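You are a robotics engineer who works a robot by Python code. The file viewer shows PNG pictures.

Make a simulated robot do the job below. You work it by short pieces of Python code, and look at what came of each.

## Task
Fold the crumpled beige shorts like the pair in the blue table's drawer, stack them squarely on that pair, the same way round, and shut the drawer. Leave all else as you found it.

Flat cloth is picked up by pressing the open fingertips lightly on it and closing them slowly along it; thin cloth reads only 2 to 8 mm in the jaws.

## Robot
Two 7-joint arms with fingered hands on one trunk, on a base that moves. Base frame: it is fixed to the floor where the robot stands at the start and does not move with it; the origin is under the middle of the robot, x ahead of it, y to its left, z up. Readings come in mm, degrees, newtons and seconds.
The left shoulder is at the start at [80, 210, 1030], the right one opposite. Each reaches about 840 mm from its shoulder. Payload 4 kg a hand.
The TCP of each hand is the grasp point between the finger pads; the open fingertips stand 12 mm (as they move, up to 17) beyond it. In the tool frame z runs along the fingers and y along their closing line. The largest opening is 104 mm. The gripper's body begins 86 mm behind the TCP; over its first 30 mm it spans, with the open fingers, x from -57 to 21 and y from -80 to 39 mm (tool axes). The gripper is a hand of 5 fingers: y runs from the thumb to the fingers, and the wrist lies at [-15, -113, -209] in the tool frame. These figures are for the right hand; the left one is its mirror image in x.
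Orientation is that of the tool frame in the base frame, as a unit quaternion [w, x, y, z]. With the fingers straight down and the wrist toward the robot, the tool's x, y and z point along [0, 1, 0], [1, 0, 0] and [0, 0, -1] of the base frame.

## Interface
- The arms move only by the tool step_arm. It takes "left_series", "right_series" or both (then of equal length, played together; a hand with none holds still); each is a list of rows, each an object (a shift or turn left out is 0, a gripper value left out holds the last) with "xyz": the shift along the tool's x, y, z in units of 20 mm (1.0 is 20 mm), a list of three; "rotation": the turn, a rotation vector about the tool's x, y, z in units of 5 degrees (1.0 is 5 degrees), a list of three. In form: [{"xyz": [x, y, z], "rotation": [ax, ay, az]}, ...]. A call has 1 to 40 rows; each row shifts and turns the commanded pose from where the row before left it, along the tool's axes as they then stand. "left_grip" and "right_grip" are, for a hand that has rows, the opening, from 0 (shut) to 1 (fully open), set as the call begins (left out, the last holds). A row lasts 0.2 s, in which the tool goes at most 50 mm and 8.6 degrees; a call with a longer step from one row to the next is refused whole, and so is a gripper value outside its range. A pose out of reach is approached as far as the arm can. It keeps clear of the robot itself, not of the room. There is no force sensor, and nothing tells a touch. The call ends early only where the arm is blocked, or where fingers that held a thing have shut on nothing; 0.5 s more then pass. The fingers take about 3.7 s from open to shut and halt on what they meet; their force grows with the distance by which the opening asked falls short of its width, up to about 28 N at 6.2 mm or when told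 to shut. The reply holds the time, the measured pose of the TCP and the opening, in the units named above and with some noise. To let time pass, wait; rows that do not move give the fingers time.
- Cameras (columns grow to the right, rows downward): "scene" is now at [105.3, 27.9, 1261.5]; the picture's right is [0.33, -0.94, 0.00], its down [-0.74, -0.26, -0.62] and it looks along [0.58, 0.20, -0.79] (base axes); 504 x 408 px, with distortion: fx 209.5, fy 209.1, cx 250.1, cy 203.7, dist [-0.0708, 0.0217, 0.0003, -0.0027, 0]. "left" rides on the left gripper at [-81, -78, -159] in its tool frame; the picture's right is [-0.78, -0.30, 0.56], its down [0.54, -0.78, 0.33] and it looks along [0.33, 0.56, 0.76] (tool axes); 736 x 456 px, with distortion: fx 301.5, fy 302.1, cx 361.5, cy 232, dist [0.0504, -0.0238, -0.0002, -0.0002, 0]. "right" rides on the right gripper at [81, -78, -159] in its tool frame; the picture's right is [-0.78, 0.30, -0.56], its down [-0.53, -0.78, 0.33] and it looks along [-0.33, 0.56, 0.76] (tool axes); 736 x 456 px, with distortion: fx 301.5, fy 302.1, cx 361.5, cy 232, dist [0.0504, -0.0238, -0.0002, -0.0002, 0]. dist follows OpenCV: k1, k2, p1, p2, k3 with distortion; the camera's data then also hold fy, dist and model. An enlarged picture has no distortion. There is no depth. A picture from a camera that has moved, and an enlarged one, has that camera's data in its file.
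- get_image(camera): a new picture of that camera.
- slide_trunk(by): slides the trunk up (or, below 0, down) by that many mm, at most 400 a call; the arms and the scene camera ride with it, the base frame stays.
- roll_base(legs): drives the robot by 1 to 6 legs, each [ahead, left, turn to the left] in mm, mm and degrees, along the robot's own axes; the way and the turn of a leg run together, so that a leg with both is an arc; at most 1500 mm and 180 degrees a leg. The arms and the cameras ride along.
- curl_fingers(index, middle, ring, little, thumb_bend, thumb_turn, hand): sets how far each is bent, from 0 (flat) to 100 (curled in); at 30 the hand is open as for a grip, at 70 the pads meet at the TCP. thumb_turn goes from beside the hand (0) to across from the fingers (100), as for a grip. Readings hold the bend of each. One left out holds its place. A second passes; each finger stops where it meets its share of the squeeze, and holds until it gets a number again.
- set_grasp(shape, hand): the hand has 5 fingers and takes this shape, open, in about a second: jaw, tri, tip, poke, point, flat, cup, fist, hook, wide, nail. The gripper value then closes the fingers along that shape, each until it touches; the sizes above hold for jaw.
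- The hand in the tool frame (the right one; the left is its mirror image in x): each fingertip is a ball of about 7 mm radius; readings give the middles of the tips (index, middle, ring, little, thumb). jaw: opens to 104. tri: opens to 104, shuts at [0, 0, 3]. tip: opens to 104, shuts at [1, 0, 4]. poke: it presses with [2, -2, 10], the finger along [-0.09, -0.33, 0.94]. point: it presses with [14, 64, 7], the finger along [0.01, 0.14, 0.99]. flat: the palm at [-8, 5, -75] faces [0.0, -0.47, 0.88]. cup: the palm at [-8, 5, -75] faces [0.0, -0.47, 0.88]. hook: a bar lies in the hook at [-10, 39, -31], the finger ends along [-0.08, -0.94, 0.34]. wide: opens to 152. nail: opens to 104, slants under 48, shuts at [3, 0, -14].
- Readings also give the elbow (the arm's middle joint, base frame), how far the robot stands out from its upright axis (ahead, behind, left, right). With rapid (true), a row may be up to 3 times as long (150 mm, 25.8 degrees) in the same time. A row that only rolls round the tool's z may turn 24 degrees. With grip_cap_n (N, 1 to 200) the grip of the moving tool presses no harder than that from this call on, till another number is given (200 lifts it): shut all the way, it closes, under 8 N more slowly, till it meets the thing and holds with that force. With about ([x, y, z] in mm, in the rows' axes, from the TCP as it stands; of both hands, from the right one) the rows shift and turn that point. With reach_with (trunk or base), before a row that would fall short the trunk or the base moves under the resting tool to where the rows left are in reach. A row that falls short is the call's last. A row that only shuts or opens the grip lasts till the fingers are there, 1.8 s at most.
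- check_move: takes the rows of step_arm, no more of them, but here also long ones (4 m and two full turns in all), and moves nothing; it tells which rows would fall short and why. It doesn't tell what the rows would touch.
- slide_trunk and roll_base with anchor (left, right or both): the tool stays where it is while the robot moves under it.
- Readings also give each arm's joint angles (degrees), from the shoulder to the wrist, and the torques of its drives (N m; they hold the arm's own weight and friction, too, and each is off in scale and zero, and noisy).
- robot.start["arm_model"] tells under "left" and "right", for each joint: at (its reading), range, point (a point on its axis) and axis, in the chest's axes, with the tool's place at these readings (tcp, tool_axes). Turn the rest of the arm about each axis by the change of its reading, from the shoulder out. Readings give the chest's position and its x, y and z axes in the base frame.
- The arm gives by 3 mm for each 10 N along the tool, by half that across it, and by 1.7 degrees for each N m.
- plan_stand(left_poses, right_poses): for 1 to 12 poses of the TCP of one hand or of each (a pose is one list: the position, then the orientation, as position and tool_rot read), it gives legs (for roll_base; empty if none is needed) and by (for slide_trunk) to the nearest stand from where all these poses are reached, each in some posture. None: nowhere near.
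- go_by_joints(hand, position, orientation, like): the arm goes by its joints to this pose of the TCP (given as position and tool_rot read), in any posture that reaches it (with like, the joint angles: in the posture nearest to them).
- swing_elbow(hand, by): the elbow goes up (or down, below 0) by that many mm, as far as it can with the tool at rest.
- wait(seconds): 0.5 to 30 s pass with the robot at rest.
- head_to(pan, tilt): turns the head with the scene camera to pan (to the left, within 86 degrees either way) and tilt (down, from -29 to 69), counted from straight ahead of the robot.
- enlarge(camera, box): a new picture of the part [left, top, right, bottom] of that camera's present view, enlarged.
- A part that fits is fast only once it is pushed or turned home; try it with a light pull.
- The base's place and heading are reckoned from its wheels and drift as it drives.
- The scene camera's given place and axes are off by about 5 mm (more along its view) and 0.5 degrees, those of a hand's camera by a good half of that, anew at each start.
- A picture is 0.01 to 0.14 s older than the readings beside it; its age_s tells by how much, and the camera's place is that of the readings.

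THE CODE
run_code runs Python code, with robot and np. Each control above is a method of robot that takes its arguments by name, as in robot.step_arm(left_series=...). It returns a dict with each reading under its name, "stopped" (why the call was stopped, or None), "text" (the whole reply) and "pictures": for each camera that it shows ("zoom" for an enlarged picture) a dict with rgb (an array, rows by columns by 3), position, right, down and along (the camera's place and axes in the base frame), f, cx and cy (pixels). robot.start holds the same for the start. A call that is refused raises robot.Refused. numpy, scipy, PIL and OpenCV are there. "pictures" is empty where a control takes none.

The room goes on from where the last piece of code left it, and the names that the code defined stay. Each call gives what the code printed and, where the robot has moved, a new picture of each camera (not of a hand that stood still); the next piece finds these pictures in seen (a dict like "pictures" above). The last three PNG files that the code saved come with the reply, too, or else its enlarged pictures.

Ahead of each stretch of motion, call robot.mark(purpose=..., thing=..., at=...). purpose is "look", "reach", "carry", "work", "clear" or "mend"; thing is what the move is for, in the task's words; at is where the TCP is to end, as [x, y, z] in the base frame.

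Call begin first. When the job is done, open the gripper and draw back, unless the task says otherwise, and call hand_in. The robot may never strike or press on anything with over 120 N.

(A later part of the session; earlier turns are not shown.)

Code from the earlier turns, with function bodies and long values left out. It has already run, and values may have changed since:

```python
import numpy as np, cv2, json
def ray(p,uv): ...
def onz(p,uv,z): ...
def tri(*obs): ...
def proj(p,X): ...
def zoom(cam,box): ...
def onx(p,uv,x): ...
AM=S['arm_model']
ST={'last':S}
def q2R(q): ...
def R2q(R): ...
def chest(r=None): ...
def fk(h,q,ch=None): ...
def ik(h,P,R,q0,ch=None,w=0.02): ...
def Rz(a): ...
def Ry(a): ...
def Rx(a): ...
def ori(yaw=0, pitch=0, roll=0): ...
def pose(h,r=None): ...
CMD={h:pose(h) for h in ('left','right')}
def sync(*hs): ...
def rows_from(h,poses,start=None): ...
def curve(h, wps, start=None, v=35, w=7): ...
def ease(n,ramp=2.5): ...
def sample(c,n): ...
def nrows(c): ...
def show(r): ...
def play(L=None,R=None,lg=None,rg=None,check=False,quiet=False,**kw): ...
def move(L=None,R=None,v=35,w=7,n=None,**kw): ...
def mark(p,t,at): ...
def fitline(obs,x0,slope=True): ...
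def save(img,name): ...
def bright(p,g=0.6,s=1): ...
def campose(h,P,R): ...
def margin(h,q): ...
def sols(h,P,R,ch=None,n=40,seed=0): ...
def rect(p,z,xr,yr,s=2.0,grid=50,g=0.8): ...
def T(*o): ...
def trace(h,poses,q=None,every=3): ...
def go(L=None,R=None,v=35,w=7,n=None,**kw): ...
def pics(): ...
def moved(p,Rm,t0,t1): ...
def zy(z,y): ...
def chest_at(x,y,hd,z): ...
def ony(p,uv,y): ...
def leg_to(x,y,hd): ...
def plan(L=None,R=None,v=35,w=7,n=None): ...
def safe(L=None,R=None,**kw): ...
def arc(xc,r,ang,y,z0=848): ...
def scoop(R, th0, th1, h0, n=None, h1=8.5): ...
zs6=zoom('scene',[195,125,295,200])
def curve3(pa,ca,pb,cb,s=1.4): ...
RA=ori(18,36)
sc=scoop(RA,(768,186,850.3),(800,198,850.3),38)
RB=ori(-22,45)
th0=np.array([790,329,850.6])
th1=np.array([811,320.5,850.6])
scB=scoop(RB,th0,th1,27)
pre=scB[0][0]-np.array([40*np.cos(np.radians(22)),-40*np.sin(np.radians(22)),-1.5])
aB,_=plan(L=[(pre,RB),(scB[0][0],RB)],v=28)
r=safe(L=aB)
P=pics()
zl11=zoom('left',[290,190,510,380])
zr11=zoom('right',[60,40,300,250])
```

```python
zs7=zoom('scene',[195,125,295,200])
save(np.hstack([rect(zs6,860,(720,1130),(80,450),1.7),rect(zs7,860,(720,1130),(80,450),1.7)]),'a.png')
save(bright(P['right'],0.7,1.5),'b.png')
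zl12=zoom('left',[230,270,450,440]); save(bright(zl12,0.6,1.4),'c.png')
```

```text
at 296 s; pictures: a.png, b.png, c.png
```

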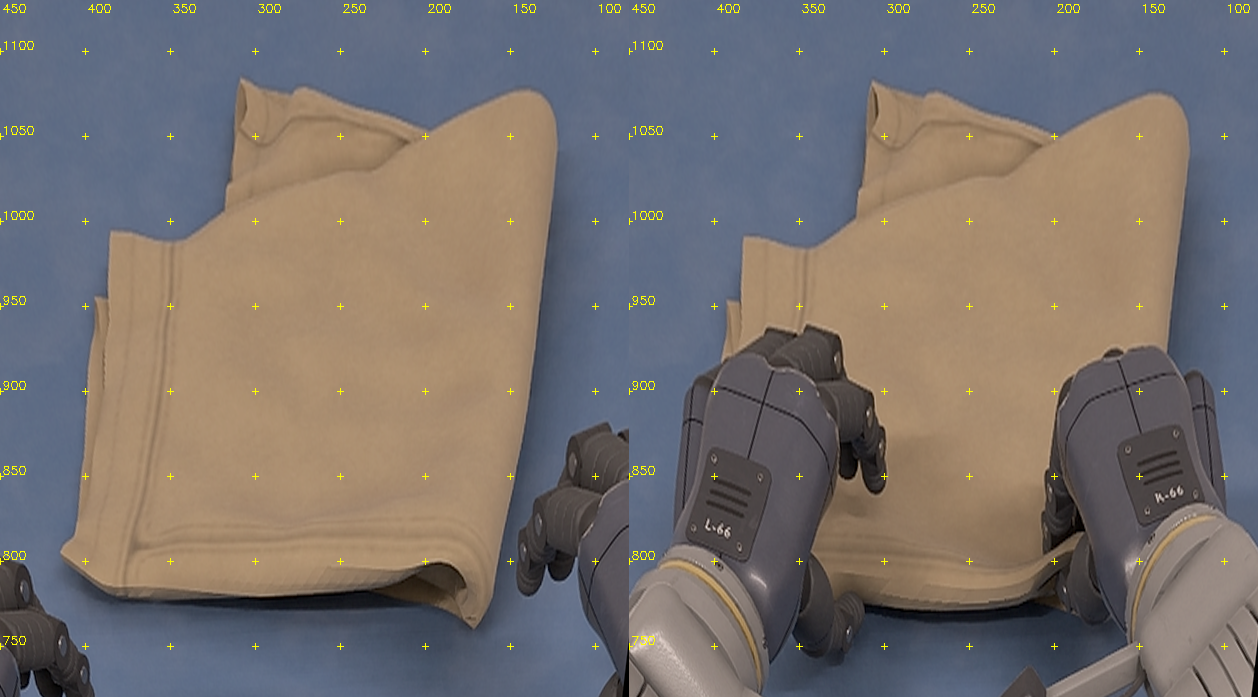

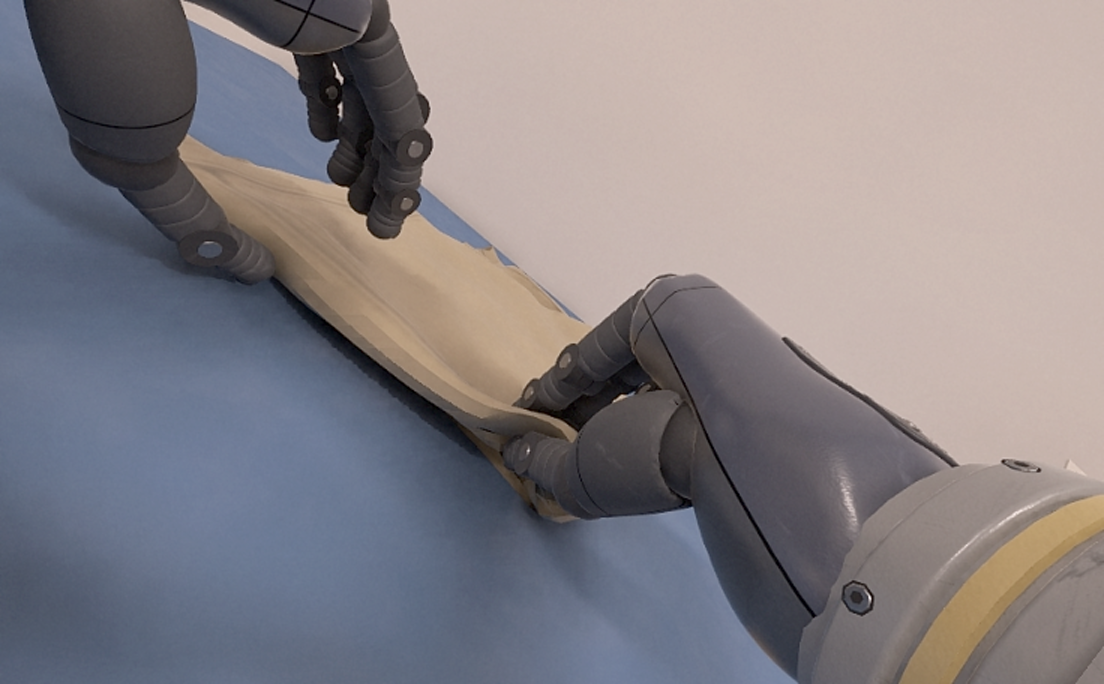

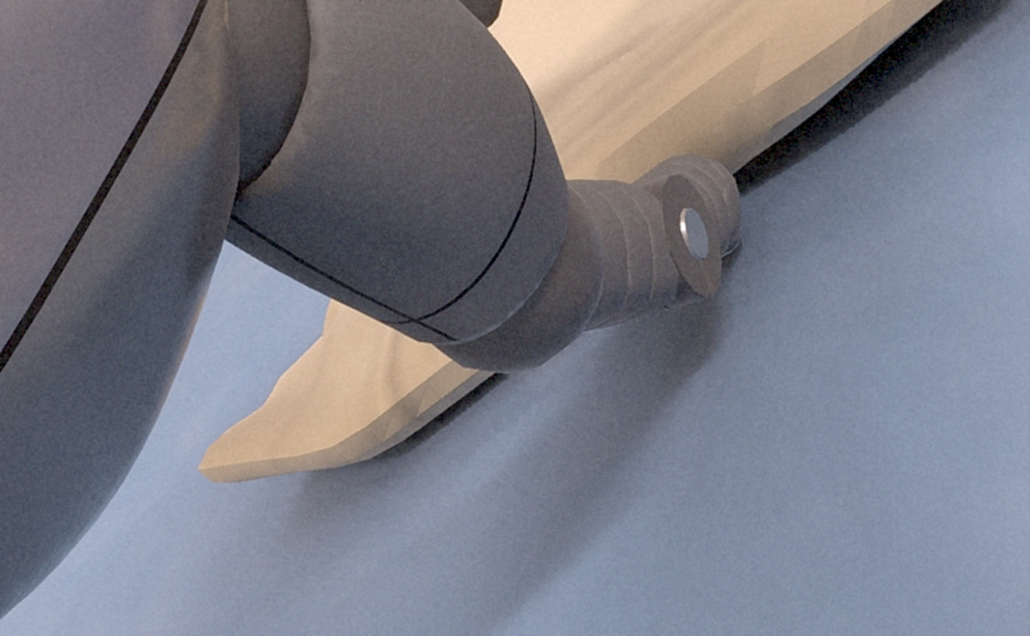

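```python
mark('carry','beige shorts (folded)',(808,200,912))
r=go(R=[((808,200,912),ori(18,42))],v=12)
P=pics(); zl11=zoom('left',[350,60,630,380]); zr11=zoom('right',[60,130,420,400])
save(bright(zl11,0.6,1.4),'a.png'); save(bright(zr11,0.6,1.4),'b.png')
```

```text
t 298.1 stopped None base [37.1, 225.8, 1.8] chest [43.5, 223.6, 1127.5]
  left [806.1 323.1 870.6] err [ 0.4  0.5 -1.2] ang 0.2 gap 39.1 q [ 23.  57. -71.  53.   7.  -3.  46.] elb [330.0, 558.0, 960.0]
  right [808.4 199.2 912.1] err [ 0.4 -0.8  0.1] ang 0.2 gap 0.0 q [ 14.  52. -50.  60.   5. -23.  33.] elb [349.0, -45.0, 935.0]
at 298 s; pictures: scene, right, a.png, b.png
```

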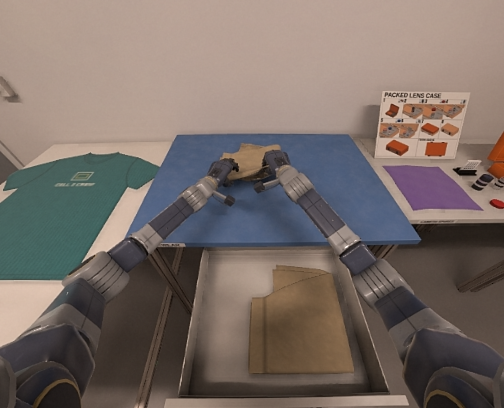

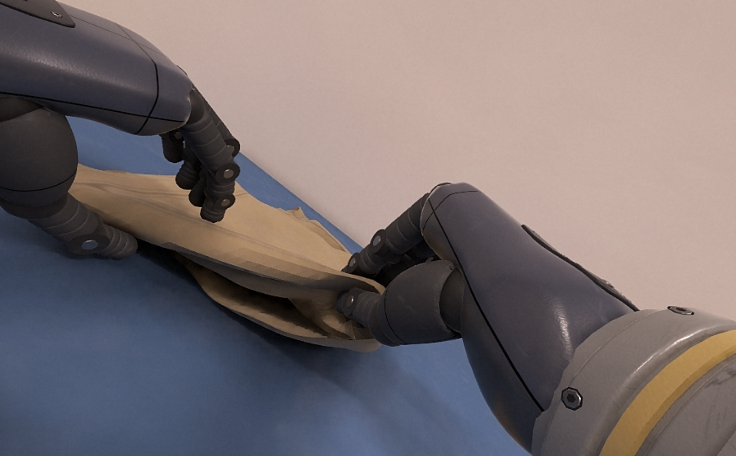

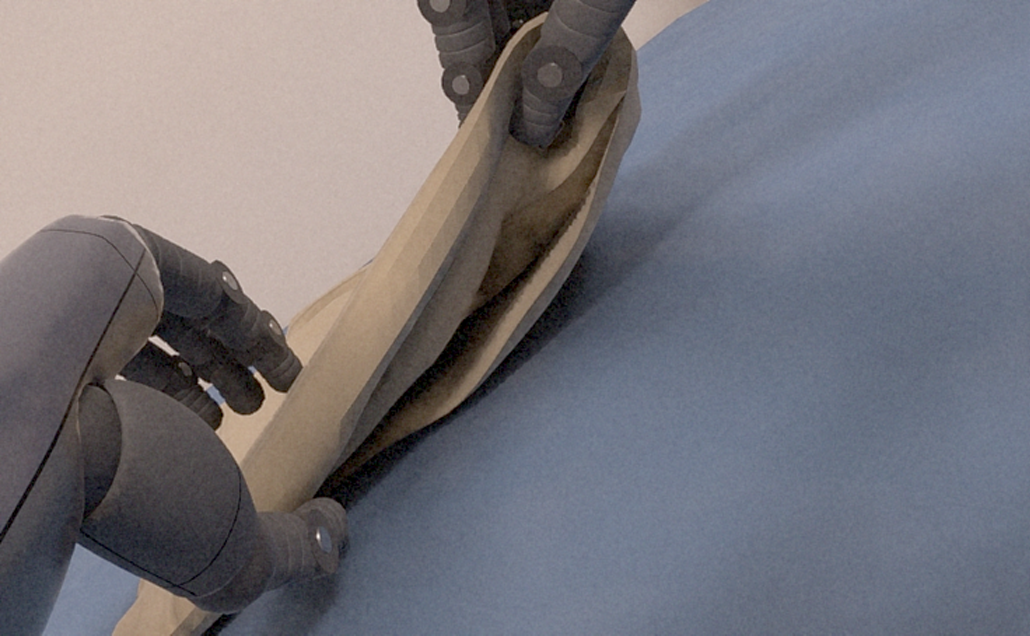

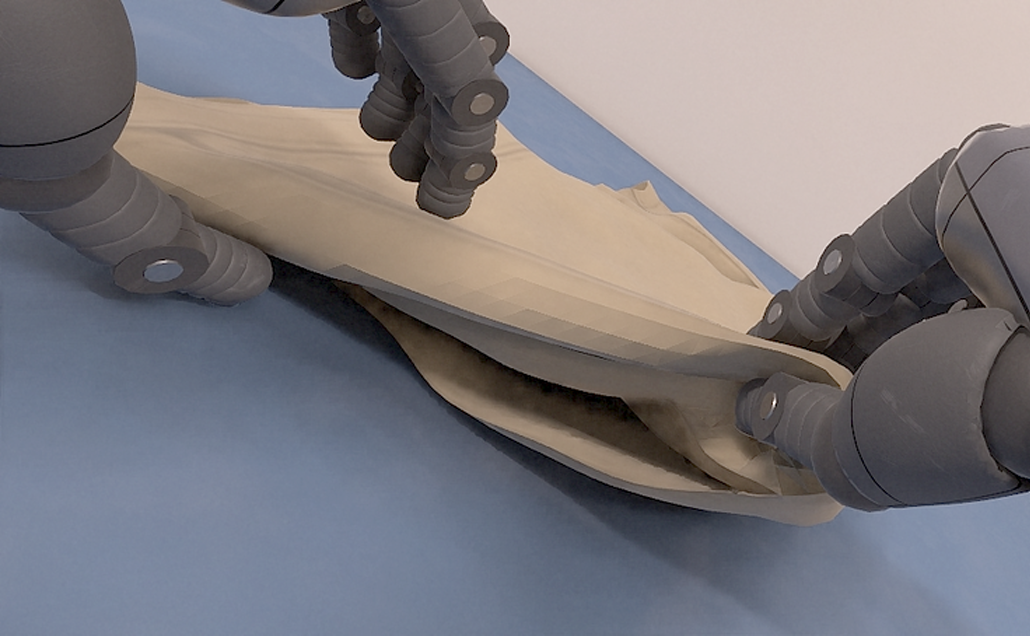

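```python
print('kink',T((zl11,(452,408),1.4),(zr11,(432,388),1.4)))
for u in [(452,408),(420,428),(385,450),(355,472),(338,485)]: print(u,onz(zl11,(u[0]/1.4,u[1]/1.4),845))
for u in [(470,415),(432,388),(400,345),(375,312),(350,292)]: print(u,onz(zr11,(u[0]/1.4,u[1]/1.4),845))
print('flap');curve3(zl11,[(430,290),(395,350),(365,405),(340,455),(315,492)],zr11,[(700,372),(560,345),(450,314),(380,290),(300,268),(250,245)])
zs7=zoom('scene',[195,125,295,200])
save(np.hstack([rect(zs6,860,(720,1130),(80,450),1.7),rect(zs7,860,(720,1130),(80,450),1.7)]),'a.png')
```

```text
kink (array([803.4, 271.2, 847.6]), [0.1, 0.1])
(452, 408) [809.2 269.9 845. ]
(420, 428) [812.6 281.8 845. ]
(385, 450) [816.4 295.3 845. ]
(355, 472) [817.5 307.9 845. ]
(338, 485) [817.9 315.2 845. ]
(470, 415) [807.8 259.4 845. ]
(432, 388) [807.1 272.2 845. ]
(400, 345) [813.5 288.5 845. ]
(375, 312) [818.5 301.6 845. ]
(350, 292) [818.8 311.  845. ]
flap
   (430, 290) [770.9 264.9 890.4] [0. 0.] [468.2 319.1]
   (395, 350) [774.1 280.6 882.6] [0. 0.] [401.8 297.5]
   (365, 405) [778.3 295.2 874.5] [0. 0.] [344.6 280.3]
   (340, 455) [784.9 308.8 865.4] [0. 0.] [300.4 268.1]
   (315, 492) [790.1 321.  859.3] [0. 0.] [265.1 251.9]
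at 298 s; pictures: a.png
```

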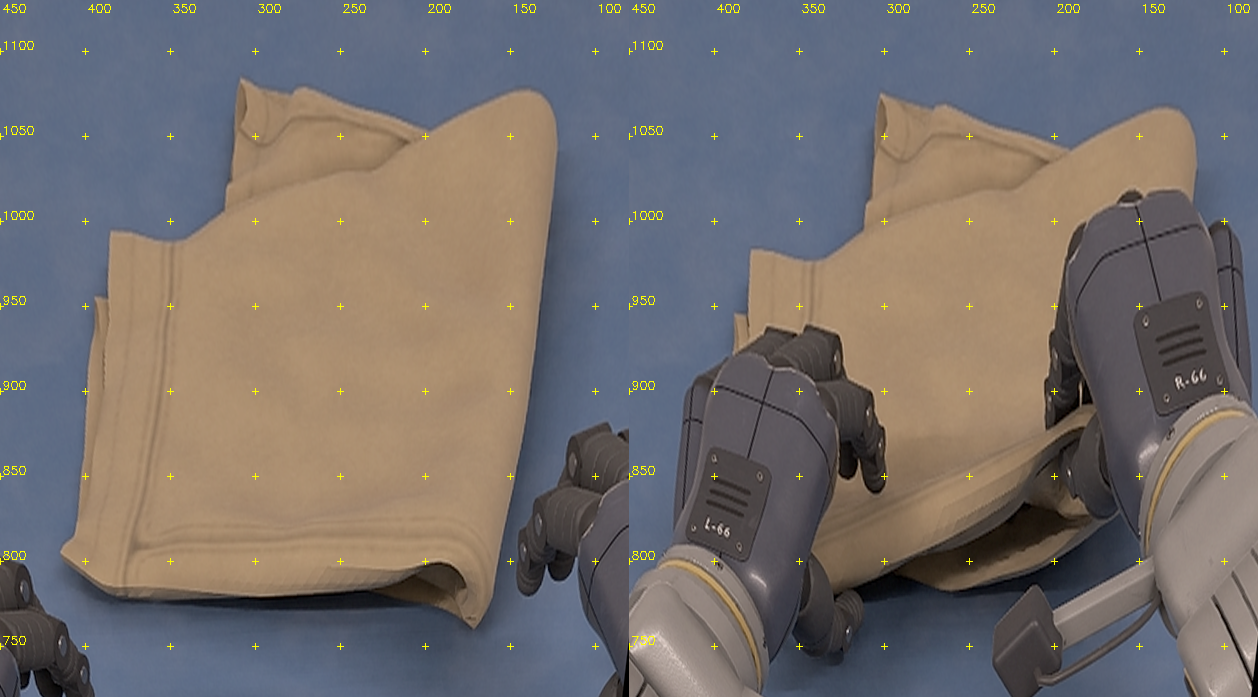

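```python
th0=np.array([790,329,850.8]); th1=np.array([808,313,850.8]); rowsB=[]
n=7
for i in range(1,n+1):
    t=i/n; h=27+(8.5-27)*t; u=min(1,t*1.5)
    rowsB.append((th0+(th1-th0)*u+h*RB[:,1]-3*RB[:,2]+np.array([0,0,2.5*t*t]),RB))
rowsB+= [rowsB[-1]]*3
mark('reach','beige shorts (folded), near edge by the waistband',rowsB[-1][0])
r=safe(L=rowsB,lg=0)
print(r['left_fingertips'],r['left_bend'])
P=pics(); zl11=zoom('left',[330,60,630,380]); zr11=zoom('right',[60,130,420,400])
save(bright(zl11,0.6,1.4),'a.png'); save(bright(zr11,0.6,1.4),'b.png')
```

```text
t 300.7 stopped None base [37.1, 225.8, 1.8] chest [43.4, 223.5, 1127.5]
  left [812.  311.6 861.2] err [ 0.4  0.1 -0.2] ang 0.2 gap 0.0 q [ 19.  56. -67.  49.   6.  -2.  45.] elb [333.0, 542.0, 954.0]
  right [808.4 199.3 911.8] err [ 0.4 -0.7 -0.2] ang 0.2 gap 0.0 q [ 14.  52. -50.  60.   4. -23.  33.] elb [349.0, -45.0, 934.0]
[[-6.8, 6.0, 4.7], [14.4, 2.8, 3.7], [28.0, 0.2, 0.6], [43.3, 2.2, -12.4], [-1.2, -10.2, 3.9]] [67.0, 71.0, 72.0, 72.0, 69.0, 100.0]
at 301 s; pictures: scene, left, a.png, b.png
```

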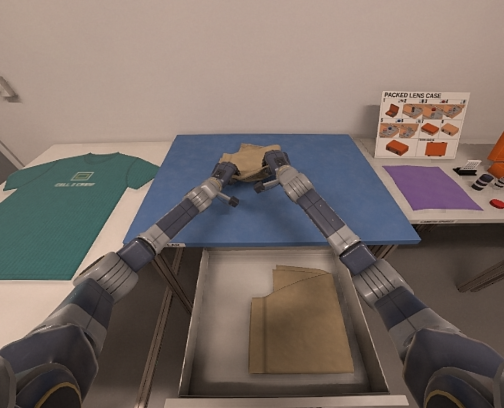

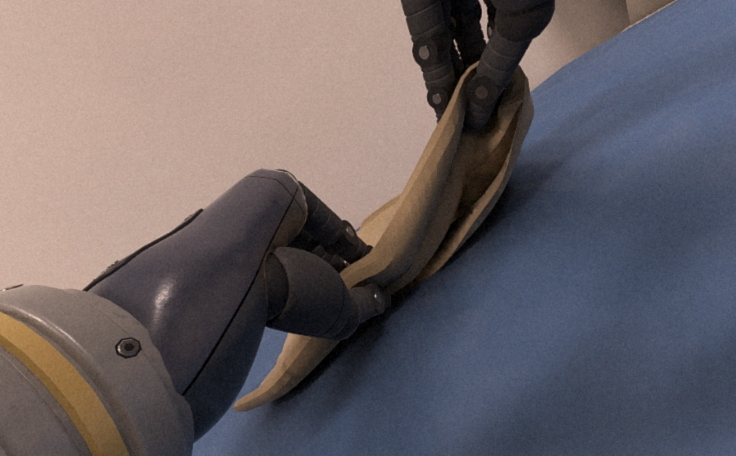

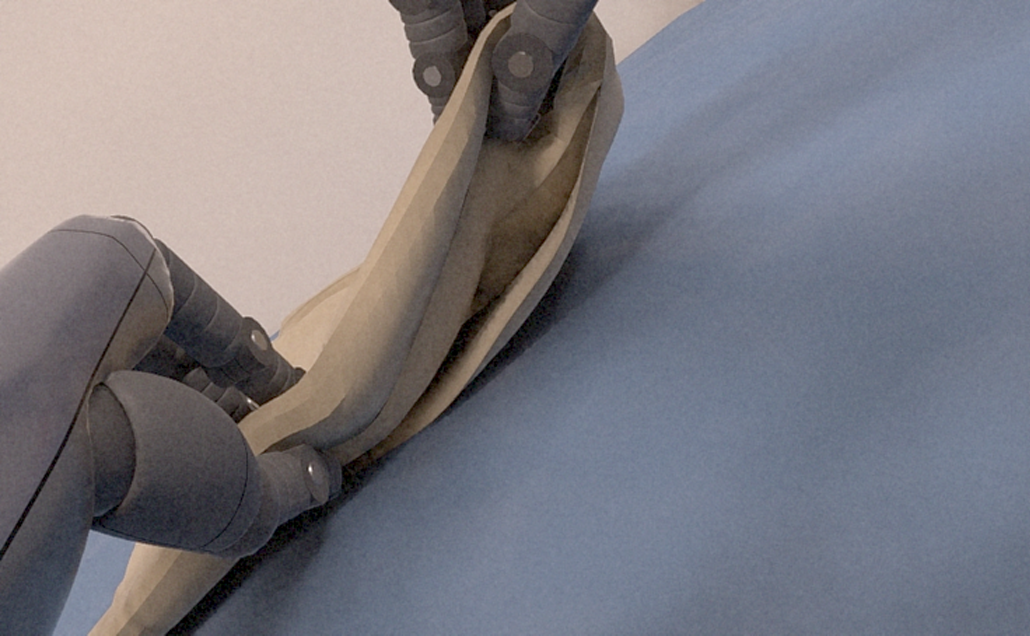

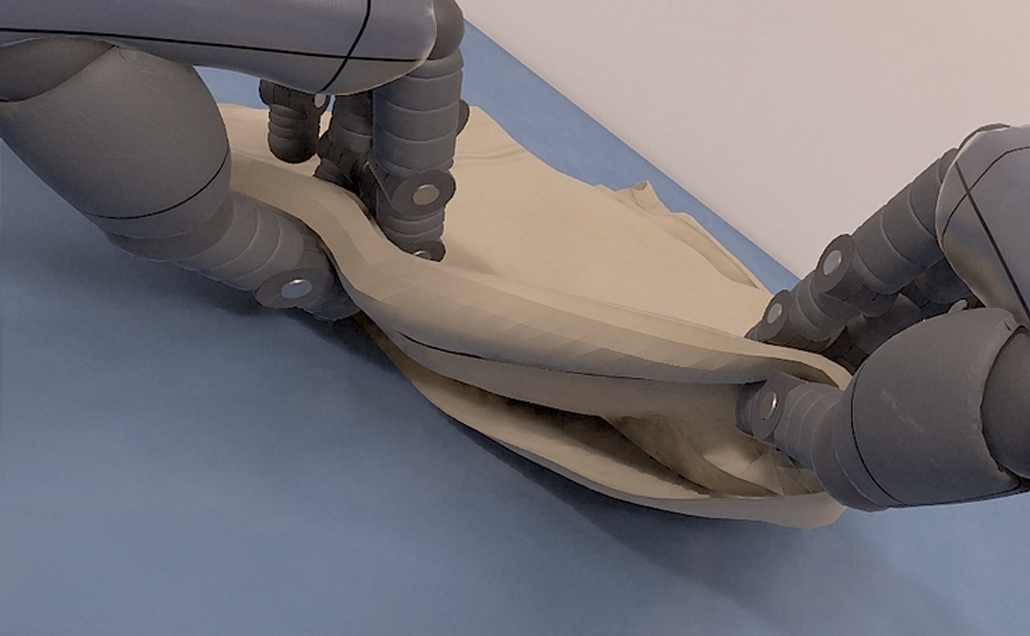

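```python
def trace_ch(h,poses,q,ch):
    for P_,R_ in poses:
        q,e=ik(h,np.array(P_,float),R_,q,ch); pts=fk(h,q,ch)[2]
        print('  ',h,np.array(P_),q.round(0),'e %.1f'%e,'elb',pts[3].round(0),'wr',pts[5].round(0))
    return q
print(AM['left']['range'])
for bx,by in((-200,94),(-250,66)):
    ch=chest_at(bx+6,by-2,1.8,1127); print('base',bx,by)
    trace_ch('left',[((491,136,866),ori(-16,45)),((515,128,858),ori(-16,50)),((420,128,860),ori(-17,42)),((350,128,825),ori(-18,30)),((310,128,780),ori(-20,20)),((275,128,728),ori(-22,12,-8))],ST['last']['left_joint angles'],ch)
    trace_ch('right',[((491,19,872),ori(24,42)),((400,19,865),ori(24,36)),((330,19,825),ori(25,24)),((290,19,780),ori(26,12)),((255,19,728),ori(27,3))],ST['last']['right_joint angles'],ch)
print(ori(0,0,10)[:,2])
```

```text
[[-107.0, 107.0], [-66.0, 124.0], [-147.0, 147.0], [2.0, 147.0], [-164.0, 164.0], [-115.0, 115.0], [-172.0, 172.0]]
base -200 94
   left [491 136 866] [ 19.  37. -56.  75. -18. -22.  48.] e 0.0 elb [ 31. 380. 881.] wr [276. 213. 934.]
   left [515 128 858] [  7.  34. -38.  66. -35. -11.  55.] e 0.0 elb [ 27. 339. 869.] wr [295. 207. 906.]
   left [420 128 860] [ 25.  24. -57.  91. -12. -29.  33.] e 0.0 elb [-28. 369. 850.] wr [210. 208. 940.]
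   left [350 128 825] [ 32.  16. -62. 101.  -4. -44.  20.] e 0.0 elb [-71. 359. 837.] wr [162. 205. 949.]
   left [310 128 780] [ 35.  11. -65. 102.  -0. -51.  12.] e 0.0 elb [-94. 347. 832.] wr [148. 203. 938.]
   left [275 128 728] [ 42.   4. -63.  99.  14. -52.  -3.] e 0.0 elb [-124.  326.  828.] wr [149. 226. 905.]
   right [491  19 872] [ 38.  45. -71.  79.  16. -18.  27.] e 0.0 elb [  47. -255.  911.] wr [292. -86. 952.]
   right [400  19 865] [ 53.  37. -81.  99.  13. -33.  25.] e 0.0 elb [ -12. -267.  885.] wr [210. -82. 968.]
   right [330  19 825] [ 62.  35. -92. 108.  15. -46.  24.] e 0.0 elb [ -39. -277.  882.] wr [165. -74. 970.]
   right [290  19 780] [ 61.  36. -96. 108.  18. -56.  24.] e 0.0 elb [ -36. -279.  884.] wr [158. -62. 961.]
   right [255  19 728] [  62.   34. -101.  105.   19.  -59.   24.] e 0.0 elb [ -41. -276.  881.] wr [151. -51. 931.]
base -250 66
   left [491 136 866] [ 17.  44. -54.  62. -11. -15.  46.] e 0.0 elb [ 13. 356. 905.] wr [276. 213. 934.]
   left [515 128 858] [  4.  41. -31.  52. -21.  -3.  41.] e 0.0 elb [ 11. 305. 892.] wr [295. 207. 906.]
   left [420 128 860] [ 22.  32. -51.  81.  -1. -24.  26.] e 0.0 elb [-45. 350. 866.] wr [210. 208. 940.]
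   left [350 128 825] [ 30.  25. -57.  93.   5. -40.  17.] e 0.0 elb [-82. 350. 851.] wr [162. 205. 949.]
   left [310 128 780] [ 33.  21. -61.  94.   9. -48.  12.] e 0.0 elb [-99. 347. 845.] wr [148. 203. 938.]
   left [275 128 728] [ 39.  18. -62.  91.  24. -50.   0.] e 0.0 elb [-120.  345.  840.] wr [149. 226. 905.]
   right [491  19 872] [ 25.  51. -65.  64.  15. -14.  30.] e 0.0 elb [  42. -252.  931.] wr [292. -86. 952.]
   right [400  19 865] [ 37.  42. -71.  87.  12. -31.  28.] e 0.0 elb [ -12. -273.  898.] wr [210. -82. 968.]
   right [330  19 825] [ 44.  38. -79.  97.  16. -45.  26.] e 0.0 elb [ -37. -282.  889.] wr [165. -74. 970.]
   right [290  19 780] [ 44.  38. -82.  97.  20. -55.  25.] e 0.0 elb [ -35. -282.  890.] wr [158. -62. 961.]
   right [255  19 728] [ 44.  36. -86.  94.  21. -59.  24.] e 0.0 elb [ -42. -277.  884.] wr [151. -51. 931.]
[ 0.   0.2 -1. ]
at 301 s; pictures: none, as the robot has not moved
```

```python
mark('carry','beige shorts (folded)',(491,76,872))
r=go(L=[((748,280,868),ori(-15.7,45))],R=[((748,159,877),ori(24.3,42))],v=18,quiet=True)
leg=leg_to(37.1-257,225.8-143,1.8); print(leg)
r=robot.roll_base(legs=[leg]); ST['last']=r; show(r); sync()
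P=pics()
save(bright(P['scene'],0.8,2),'s.png')
zl11=zoom('left',[300,100,660,420]); zr11=zoom('right',[60,130,420,400])
save(bright(zl11,0.6,1.4),'a.png'); save(bright(zr11,0.6,1.4),'b.png')
```

```text
[-261.36492456216536, -134.85687304922064, 0.0]
t 304.9 stopped None base [-214.2, 76.9, 2.4] chest [-211.2, 79.5, 1127.2]
  left [494.1 139.7 867.2] err [-253.9 -140.3   -0.8] ang 0.2 gap 0.0 q [ 17.  39. -51.  71. -13. -19.  43.] elb [20.0, 366.0, 885.0]
  right [494.4  16.8 877.2] err [-253.6 -142.2    0.2] ang 0.2 gap 0.0 q [ 34.  47. -67.  74.  20. -17.  22.] elb [46.0, -254.0, 916.0]
at 305 s; pictures: scene, right, left, s.png, a.png, b.png
```

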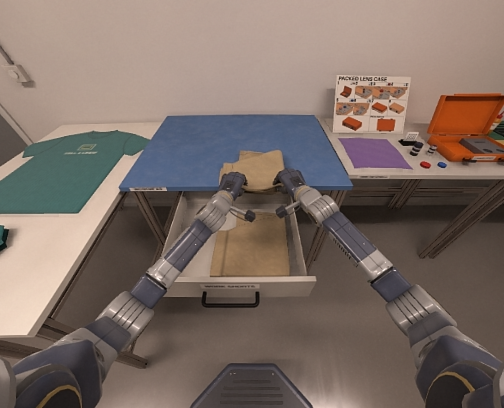

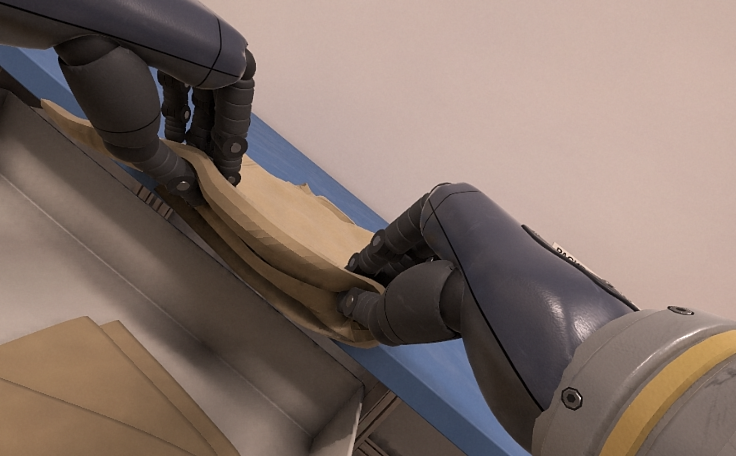

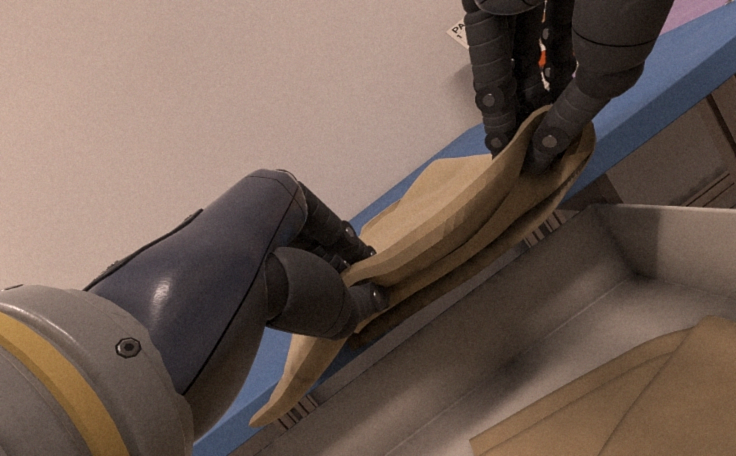

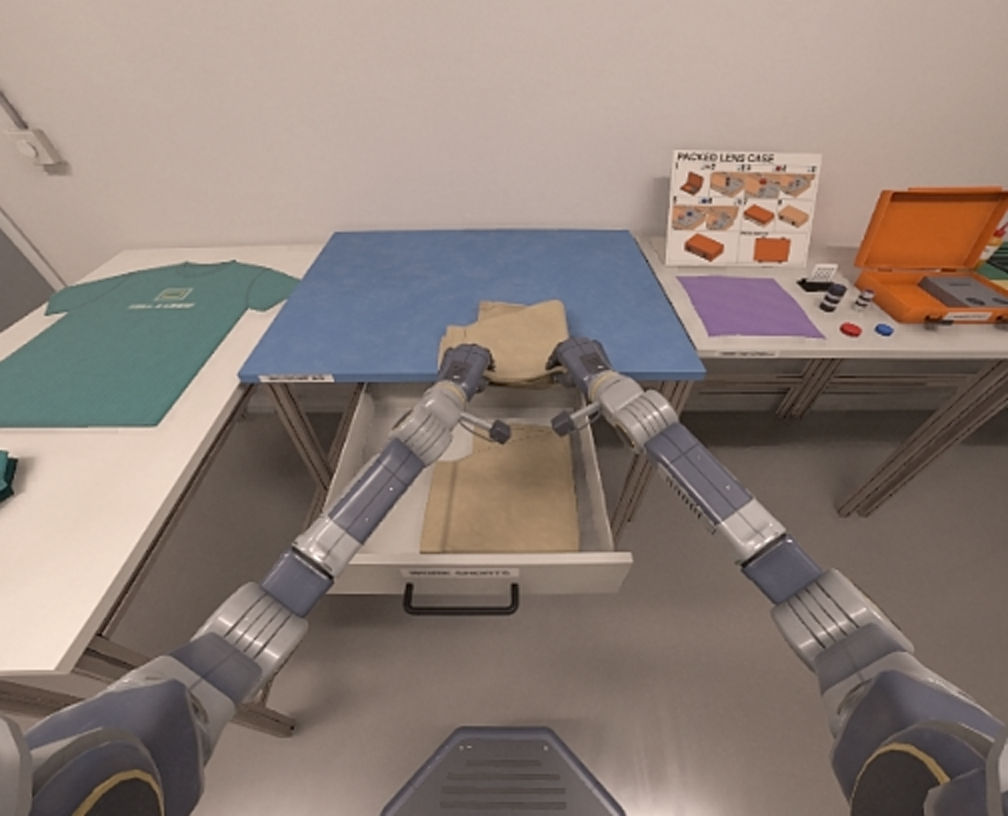

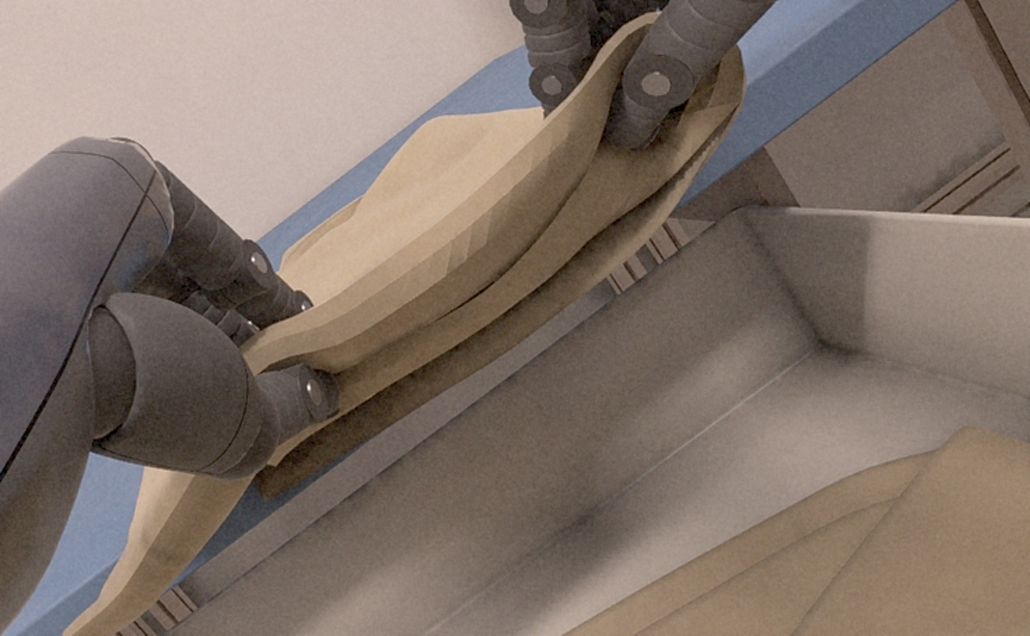

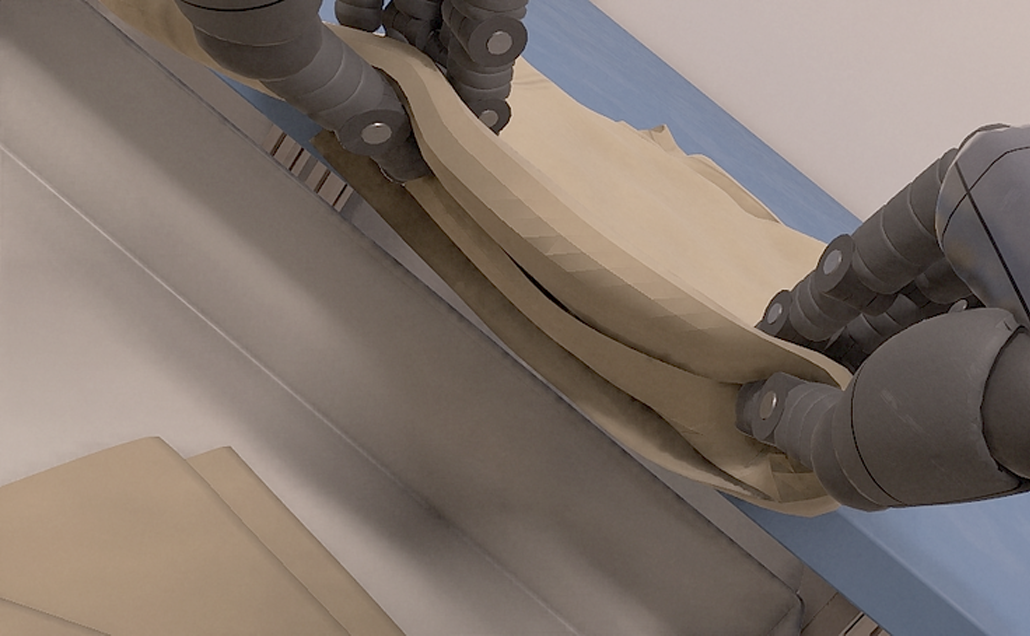

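```python
zl13=zoom('left',[310,240,470,380]); zr13=zoom('right',[120,150,280,290]); zs8=zoom('scene',[195,140,315,215]); zs9=zoom('scene',[185,200,325,315])
save(bright(zl13,0.45,1.4),'a.png'); save(bright(zr13,0.45,1.4),'b.png')
save(np.hstack([rect(zs8,858,(430,830),(-90,290),1.7),rect(zs9,709,(170,570),(-90,290),1.7)]),'c.png')
```

```text
at 305 s; pictures: a.png, b.png, c.png
```

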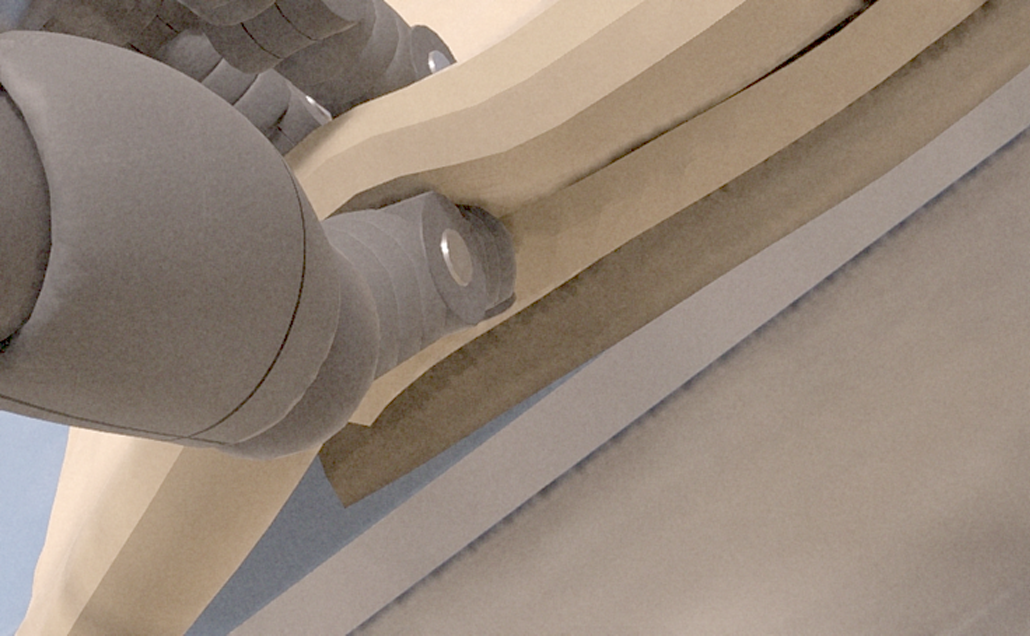

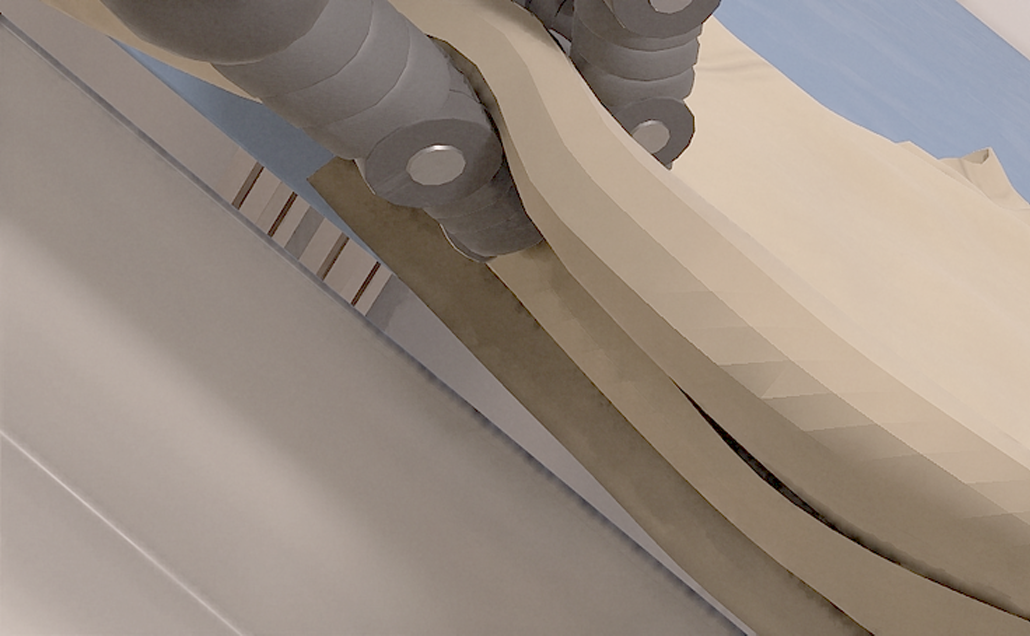

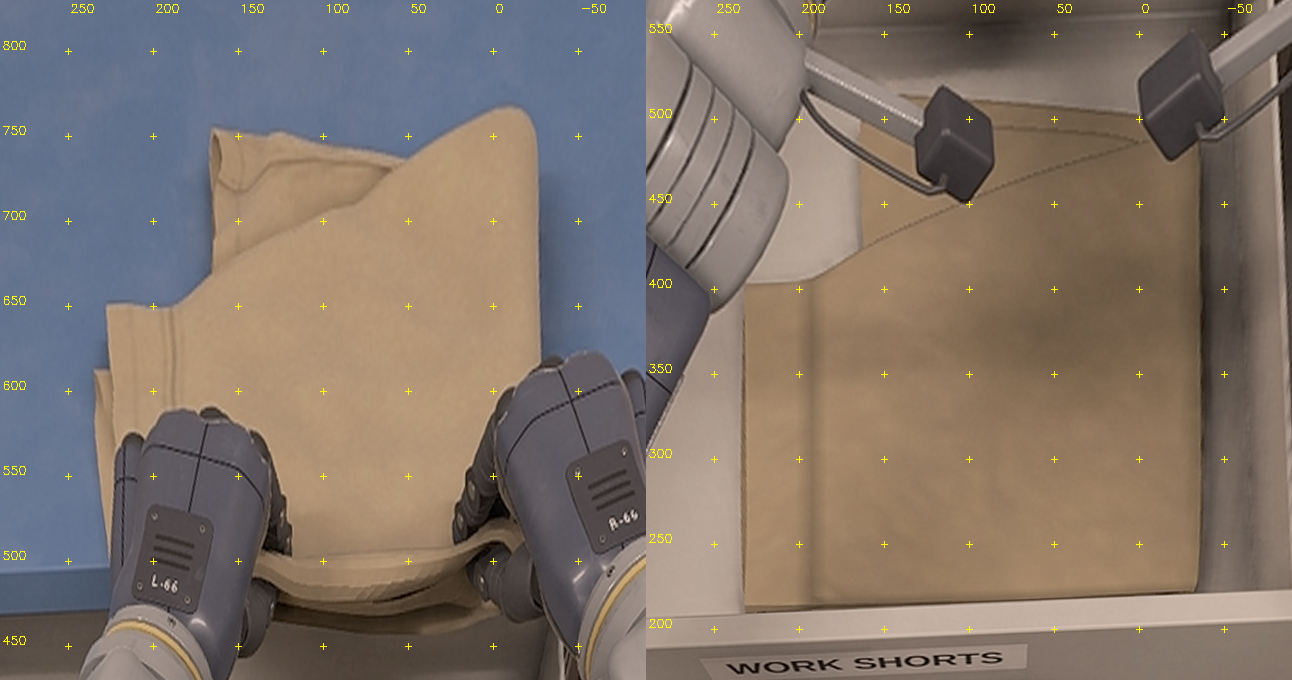

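```python
print('lower hem corner',T((zl13,(345,507),1.4),(zr13,(306,180),1.4)))
print('lower edge');curve3(zl13,[(420,466),(520,402),(640,328),(780,243),(900,162)],zr13,[(306,180),(400,278),(500,378),(600,478),(700,578),(758,635)])
print('upper edge');curve3(zl13,[(540,297),(640,236),(780,152),(900,65)],zr13,[(486,263),(560,345),(640,435),(720,512),(800,577),(873,635)])
print('upper corner',[onz(zl13,(372/1.4,427/1.4),z) for z in (835,840,845)])
# table's lower front edge (z 818) and top edge (z 840)
for p,u,z in [(zl13,(230,633),818),(zl13,(590,362),818),(zr13,(110,37),818),(zr13,(380,262),818),(zl11,(690,200),818),(zl11,(955,3),818),(zl11,(750,90),840),(zl11,(855,3),840),(zl11,(5,622),840),(zl11,(100,575),840),(zr11,(845,510),840),(zr11,(995,635),840)]:
    print(u,z,onz(p,(u[0]/1.4,u[1]/1.4),z))
print(ST['last']['left_fingertips'],CMD['left'][0])
```

```text
lower hem corner (array([506.3, 176.2, 830.8]), [0.8, 0.8])
lower edge
   (420, 466) [496.8 160.5 834.6] [0. 0.] [341.4 216.9]
   (520, 402) [492.6 142.4 835.7] [0. 0.] [408. 286.]
   (640, 328) [492.6 122.7 834.2] [0. 0.] [498.5 376.5]
   (780, 243) [492.9 100.1 832.3] [0. 0.] [604. 482.]
   (900, 162) [487.4  81.2 834.5] [0. 0.] [684.4 562.4]
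upper edge
   (540, 297) [491.6 131.  847. ] [0. 0.] [497.2 275.4]
   (640, 236) [487.5 114.7 847.3] [0. 0.] [560.4 345.5]
   (780, 152) [481.8  93.6 848. ] [0. 0.] [646.8 441.6]
   (900, 65) [474.3  76.3 851.4] [0. 0.] [723.2 514.6]
upper corner [array([517. , 168.4, 835. ]), array([505.3, 164.9, 840. ]), array([493.7, 161.4, 845. ])]
(230, 633) 818 [522.4 210.8 818. ]
(590, 362) 818 [526.3 135.7 818. ]
(110, 37) 818 [520.  232.9 818. ]
(380, 262) 818 [522.5 169.2 818. ]
(690, 200) 818 [533.6 -11.7 818. ]
(955, 3) 818 [ 538.2 -129.8  818. ]
(750, 90) 840 [530.5 -47.7 840. ]
(855, 3) 840 [ 539.2 -100.7  840. ]
(5, 622) 840 [539.1 304.9 840. ]
(100, 575) 840 [519.9 247.8 840. ]
(845, 510) 840 [534.1 -27.9 840. ]
(995, 635) 840 [536.  -89.8 840. ]
[[-5.9, 5.1, 5.1], [14.5, 4.0, 5.3], [28.0, 0.2, 0.6], [43.3, 2.2, -12.4], [0.7, -9.6, 3.4]] [494.1 139.7 867.2]
at 305 s; pictures: none, as the robot has not moved
```

```python
tp=np.array([(490,141,858),(488,142,858),(485,143,857),(482,144,854),(479,145,850),(477,146,845),(476,146,839),(476,146,833),(477,146,827),(480,146,822),(486,145,818),(494,144,816),(502,143,816),(508,143,817),(510,143,818)],float)
rowsB=[]
for i in range(1,len(tp)):
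    h=min(39,8.5+2.8*i); p_=45+11*min(1,i/10); R_=ori(-15.1,p_)
    rowsB.append((tp[i]+h*R_[:,1]-3*R_[:,2],R_))
RB2=R_
print(CMD['left'][0],rowsB[0][0],rowsB[-1][0])
trace('left',rowsB,every=4)
mark('reach','beige shorts (folded), all layers at the near edge',rowsB[-1][0])
r=safe(L=rowsB,lg=64/104)
P=pics(); zl11=zoom('left',[290,180,550,400]); zr11=zoom('right',[60,130,420,400])
save(bright(zl11,0.5,1.4),'a.png'); save(bright(zr11,0.5,1.4),'b.png')
```

```text
[494.1 139.7 867.2] [493.5 140.5 868.2] [528.7 138.  852. ]
   [493.5 140.5 868.2] [ 16.  38. -49.  70. -16. -18.  44.] e 0.0 elb [ 17. 360. 882.] wr [276. 215. 932.]
   [488.6 142.9 864.3] [ 12.  32. -40.  70. -26. -11.  46.] e 0.0 elb [ -4. 340. 865.] wr [267. 218. 910.]
   [496.3 141.6 851.3] [ -3.  28. -15.  64. -37.   1.  44.] e 0.0 elb [-18. 294. 854.] wr [272. 218. 879.]
   [526.7 138.  851. ] [-10.  34.  -3.  54. -36.   7.  38.] e 0.0 elb [  7. 271. 867.] wr [302. 214. 874.]
   [528.7 138.  852. ] [-10.  34.  -3.  54. -36.   7.  38.] e 0.0 elb [  9. 271. 868.] wr [304. 214. 875.]
t 308.0 stopped None base [-214.3, 76.8, 2.4] chest [-210.7, 79.6, 1127.1]
  left [528.7 138.1 851. ] err [ 0.   0.1 -1. ] ang 0.2 gap 65.3 q [-11.  34.  -2.  54. -40.   7.  42.] elb [6.0, 271.0, 867.0]
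  right [494.8  17.  876.6] err [ 0.4  0.2 -0.6] ang 0.1 gap 0.0 q [ 34.  47. -67.  74.  20. -17.  22.] elb [46.0, -254.0, 916.0]
at 308 s; pictures: scene, left, a.png, b.png
```

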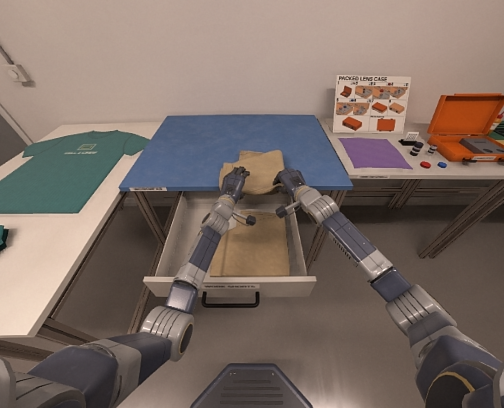

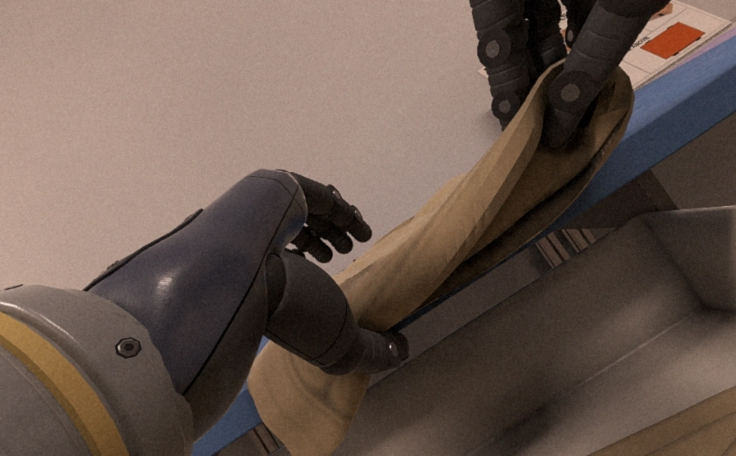

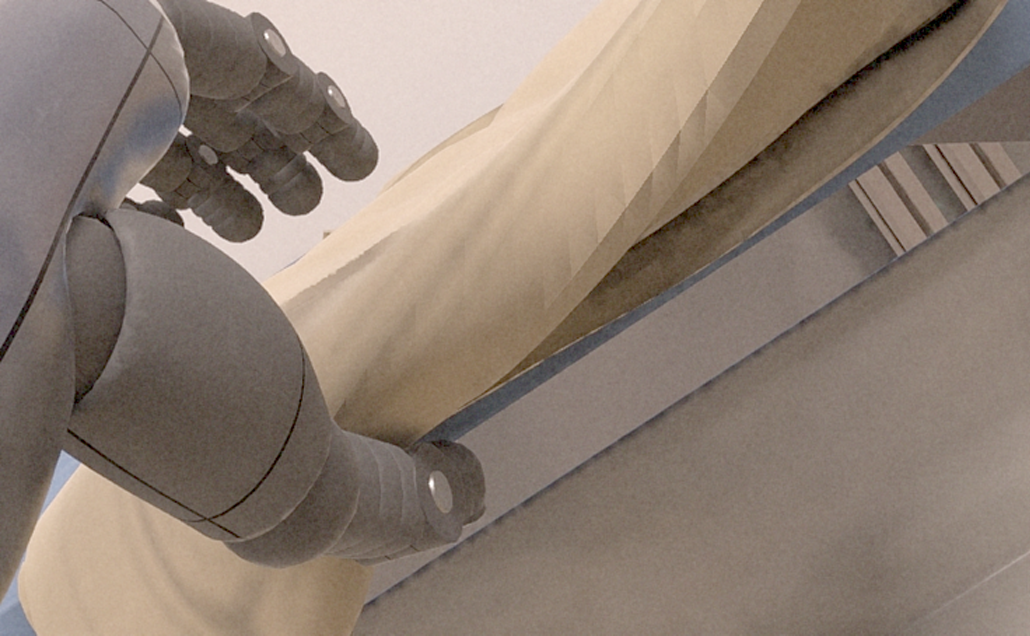

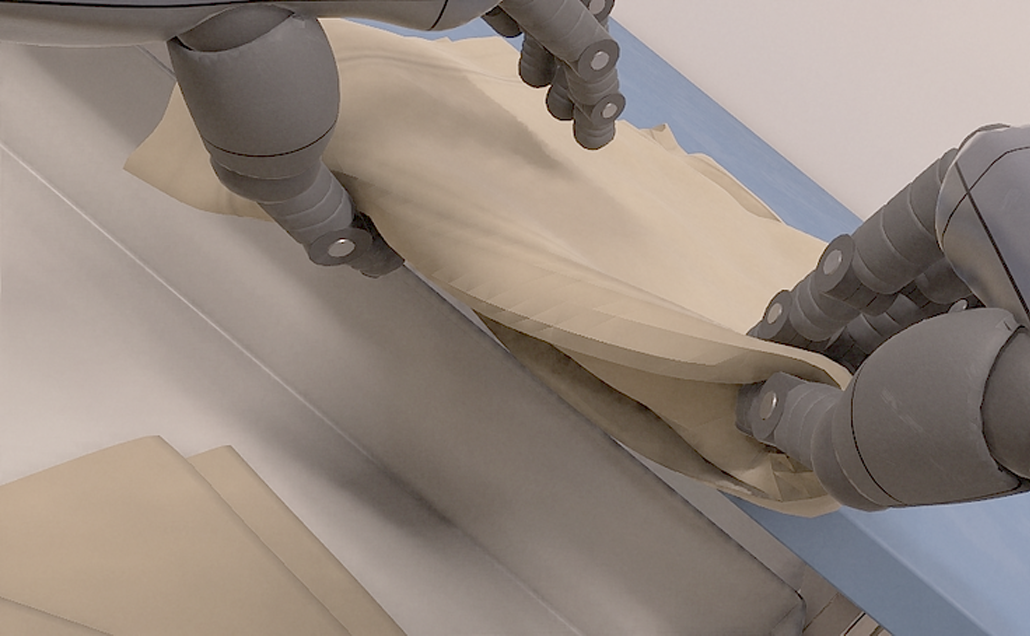

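```python
tp=np.array([(509,143,824),(507,143,832),(505,144,840),(504,144,846),(504,144,850),(506,143,851),(508,143,850),(510,143,848),(511,143,847),(511,143,846),(511,143,846),(511,143,846)],float)
rowsB=[]
for i in range(len(tp)):
    h=max(8.5,39.5-2.75*(i+1)); rowsB.append((tp[i]+h*RB2[:,1]-3*RB2[:,2],RB2))
rowsB+=[rowsB[-1]]*3
mark('reach','beige shorts (folded), all layers at the near edge',rowsB[-1][0])
r=safe(L=rowsB,lg=0)
print(r['left_fingertips'],r['left_bend'])
P=pics(); zl11=zoom('left',[290,180,550,400]); zr11=zoom('right',[60,110,420,380])
save(bright(zl11,0.5,1.4),'a.png'); save(bright(zr11,0.5,1.4),'b.png')
```

```text
t 311.1 stopped None base [-214.2, 76.8, 2.4] chest [-211.3, 79.5, 1127.2]
  left [513.1 141.8 857. ] err [-0.1 -0.6  2.3] ang 0.3 gap 0.0 q [ -7.  31.  -8.  60. -40.   4.  45.] elb [-7.0, 284.0, 859.0]
  right [494.6  16.9 876.7] err [ 0.2  0.1 -0.5] ang 0.1 gap 0.0 q [ 34.  47. -67.  74.  20. -17.  22.] elb [46.0, -254.0, 917.0]
[[-7.2, 4.5, 5.4], [13.4, 4.4, 4.7], [28.1, 2.2, 0.8], [43.7, 1.8, -11.9], [-0.4, -13.3, 4.4]] [67.0, 70.0, 71.0, 72.0, 69.0, 100.0]
at 311 s; pictures: scene, left, a.png, b.png
```

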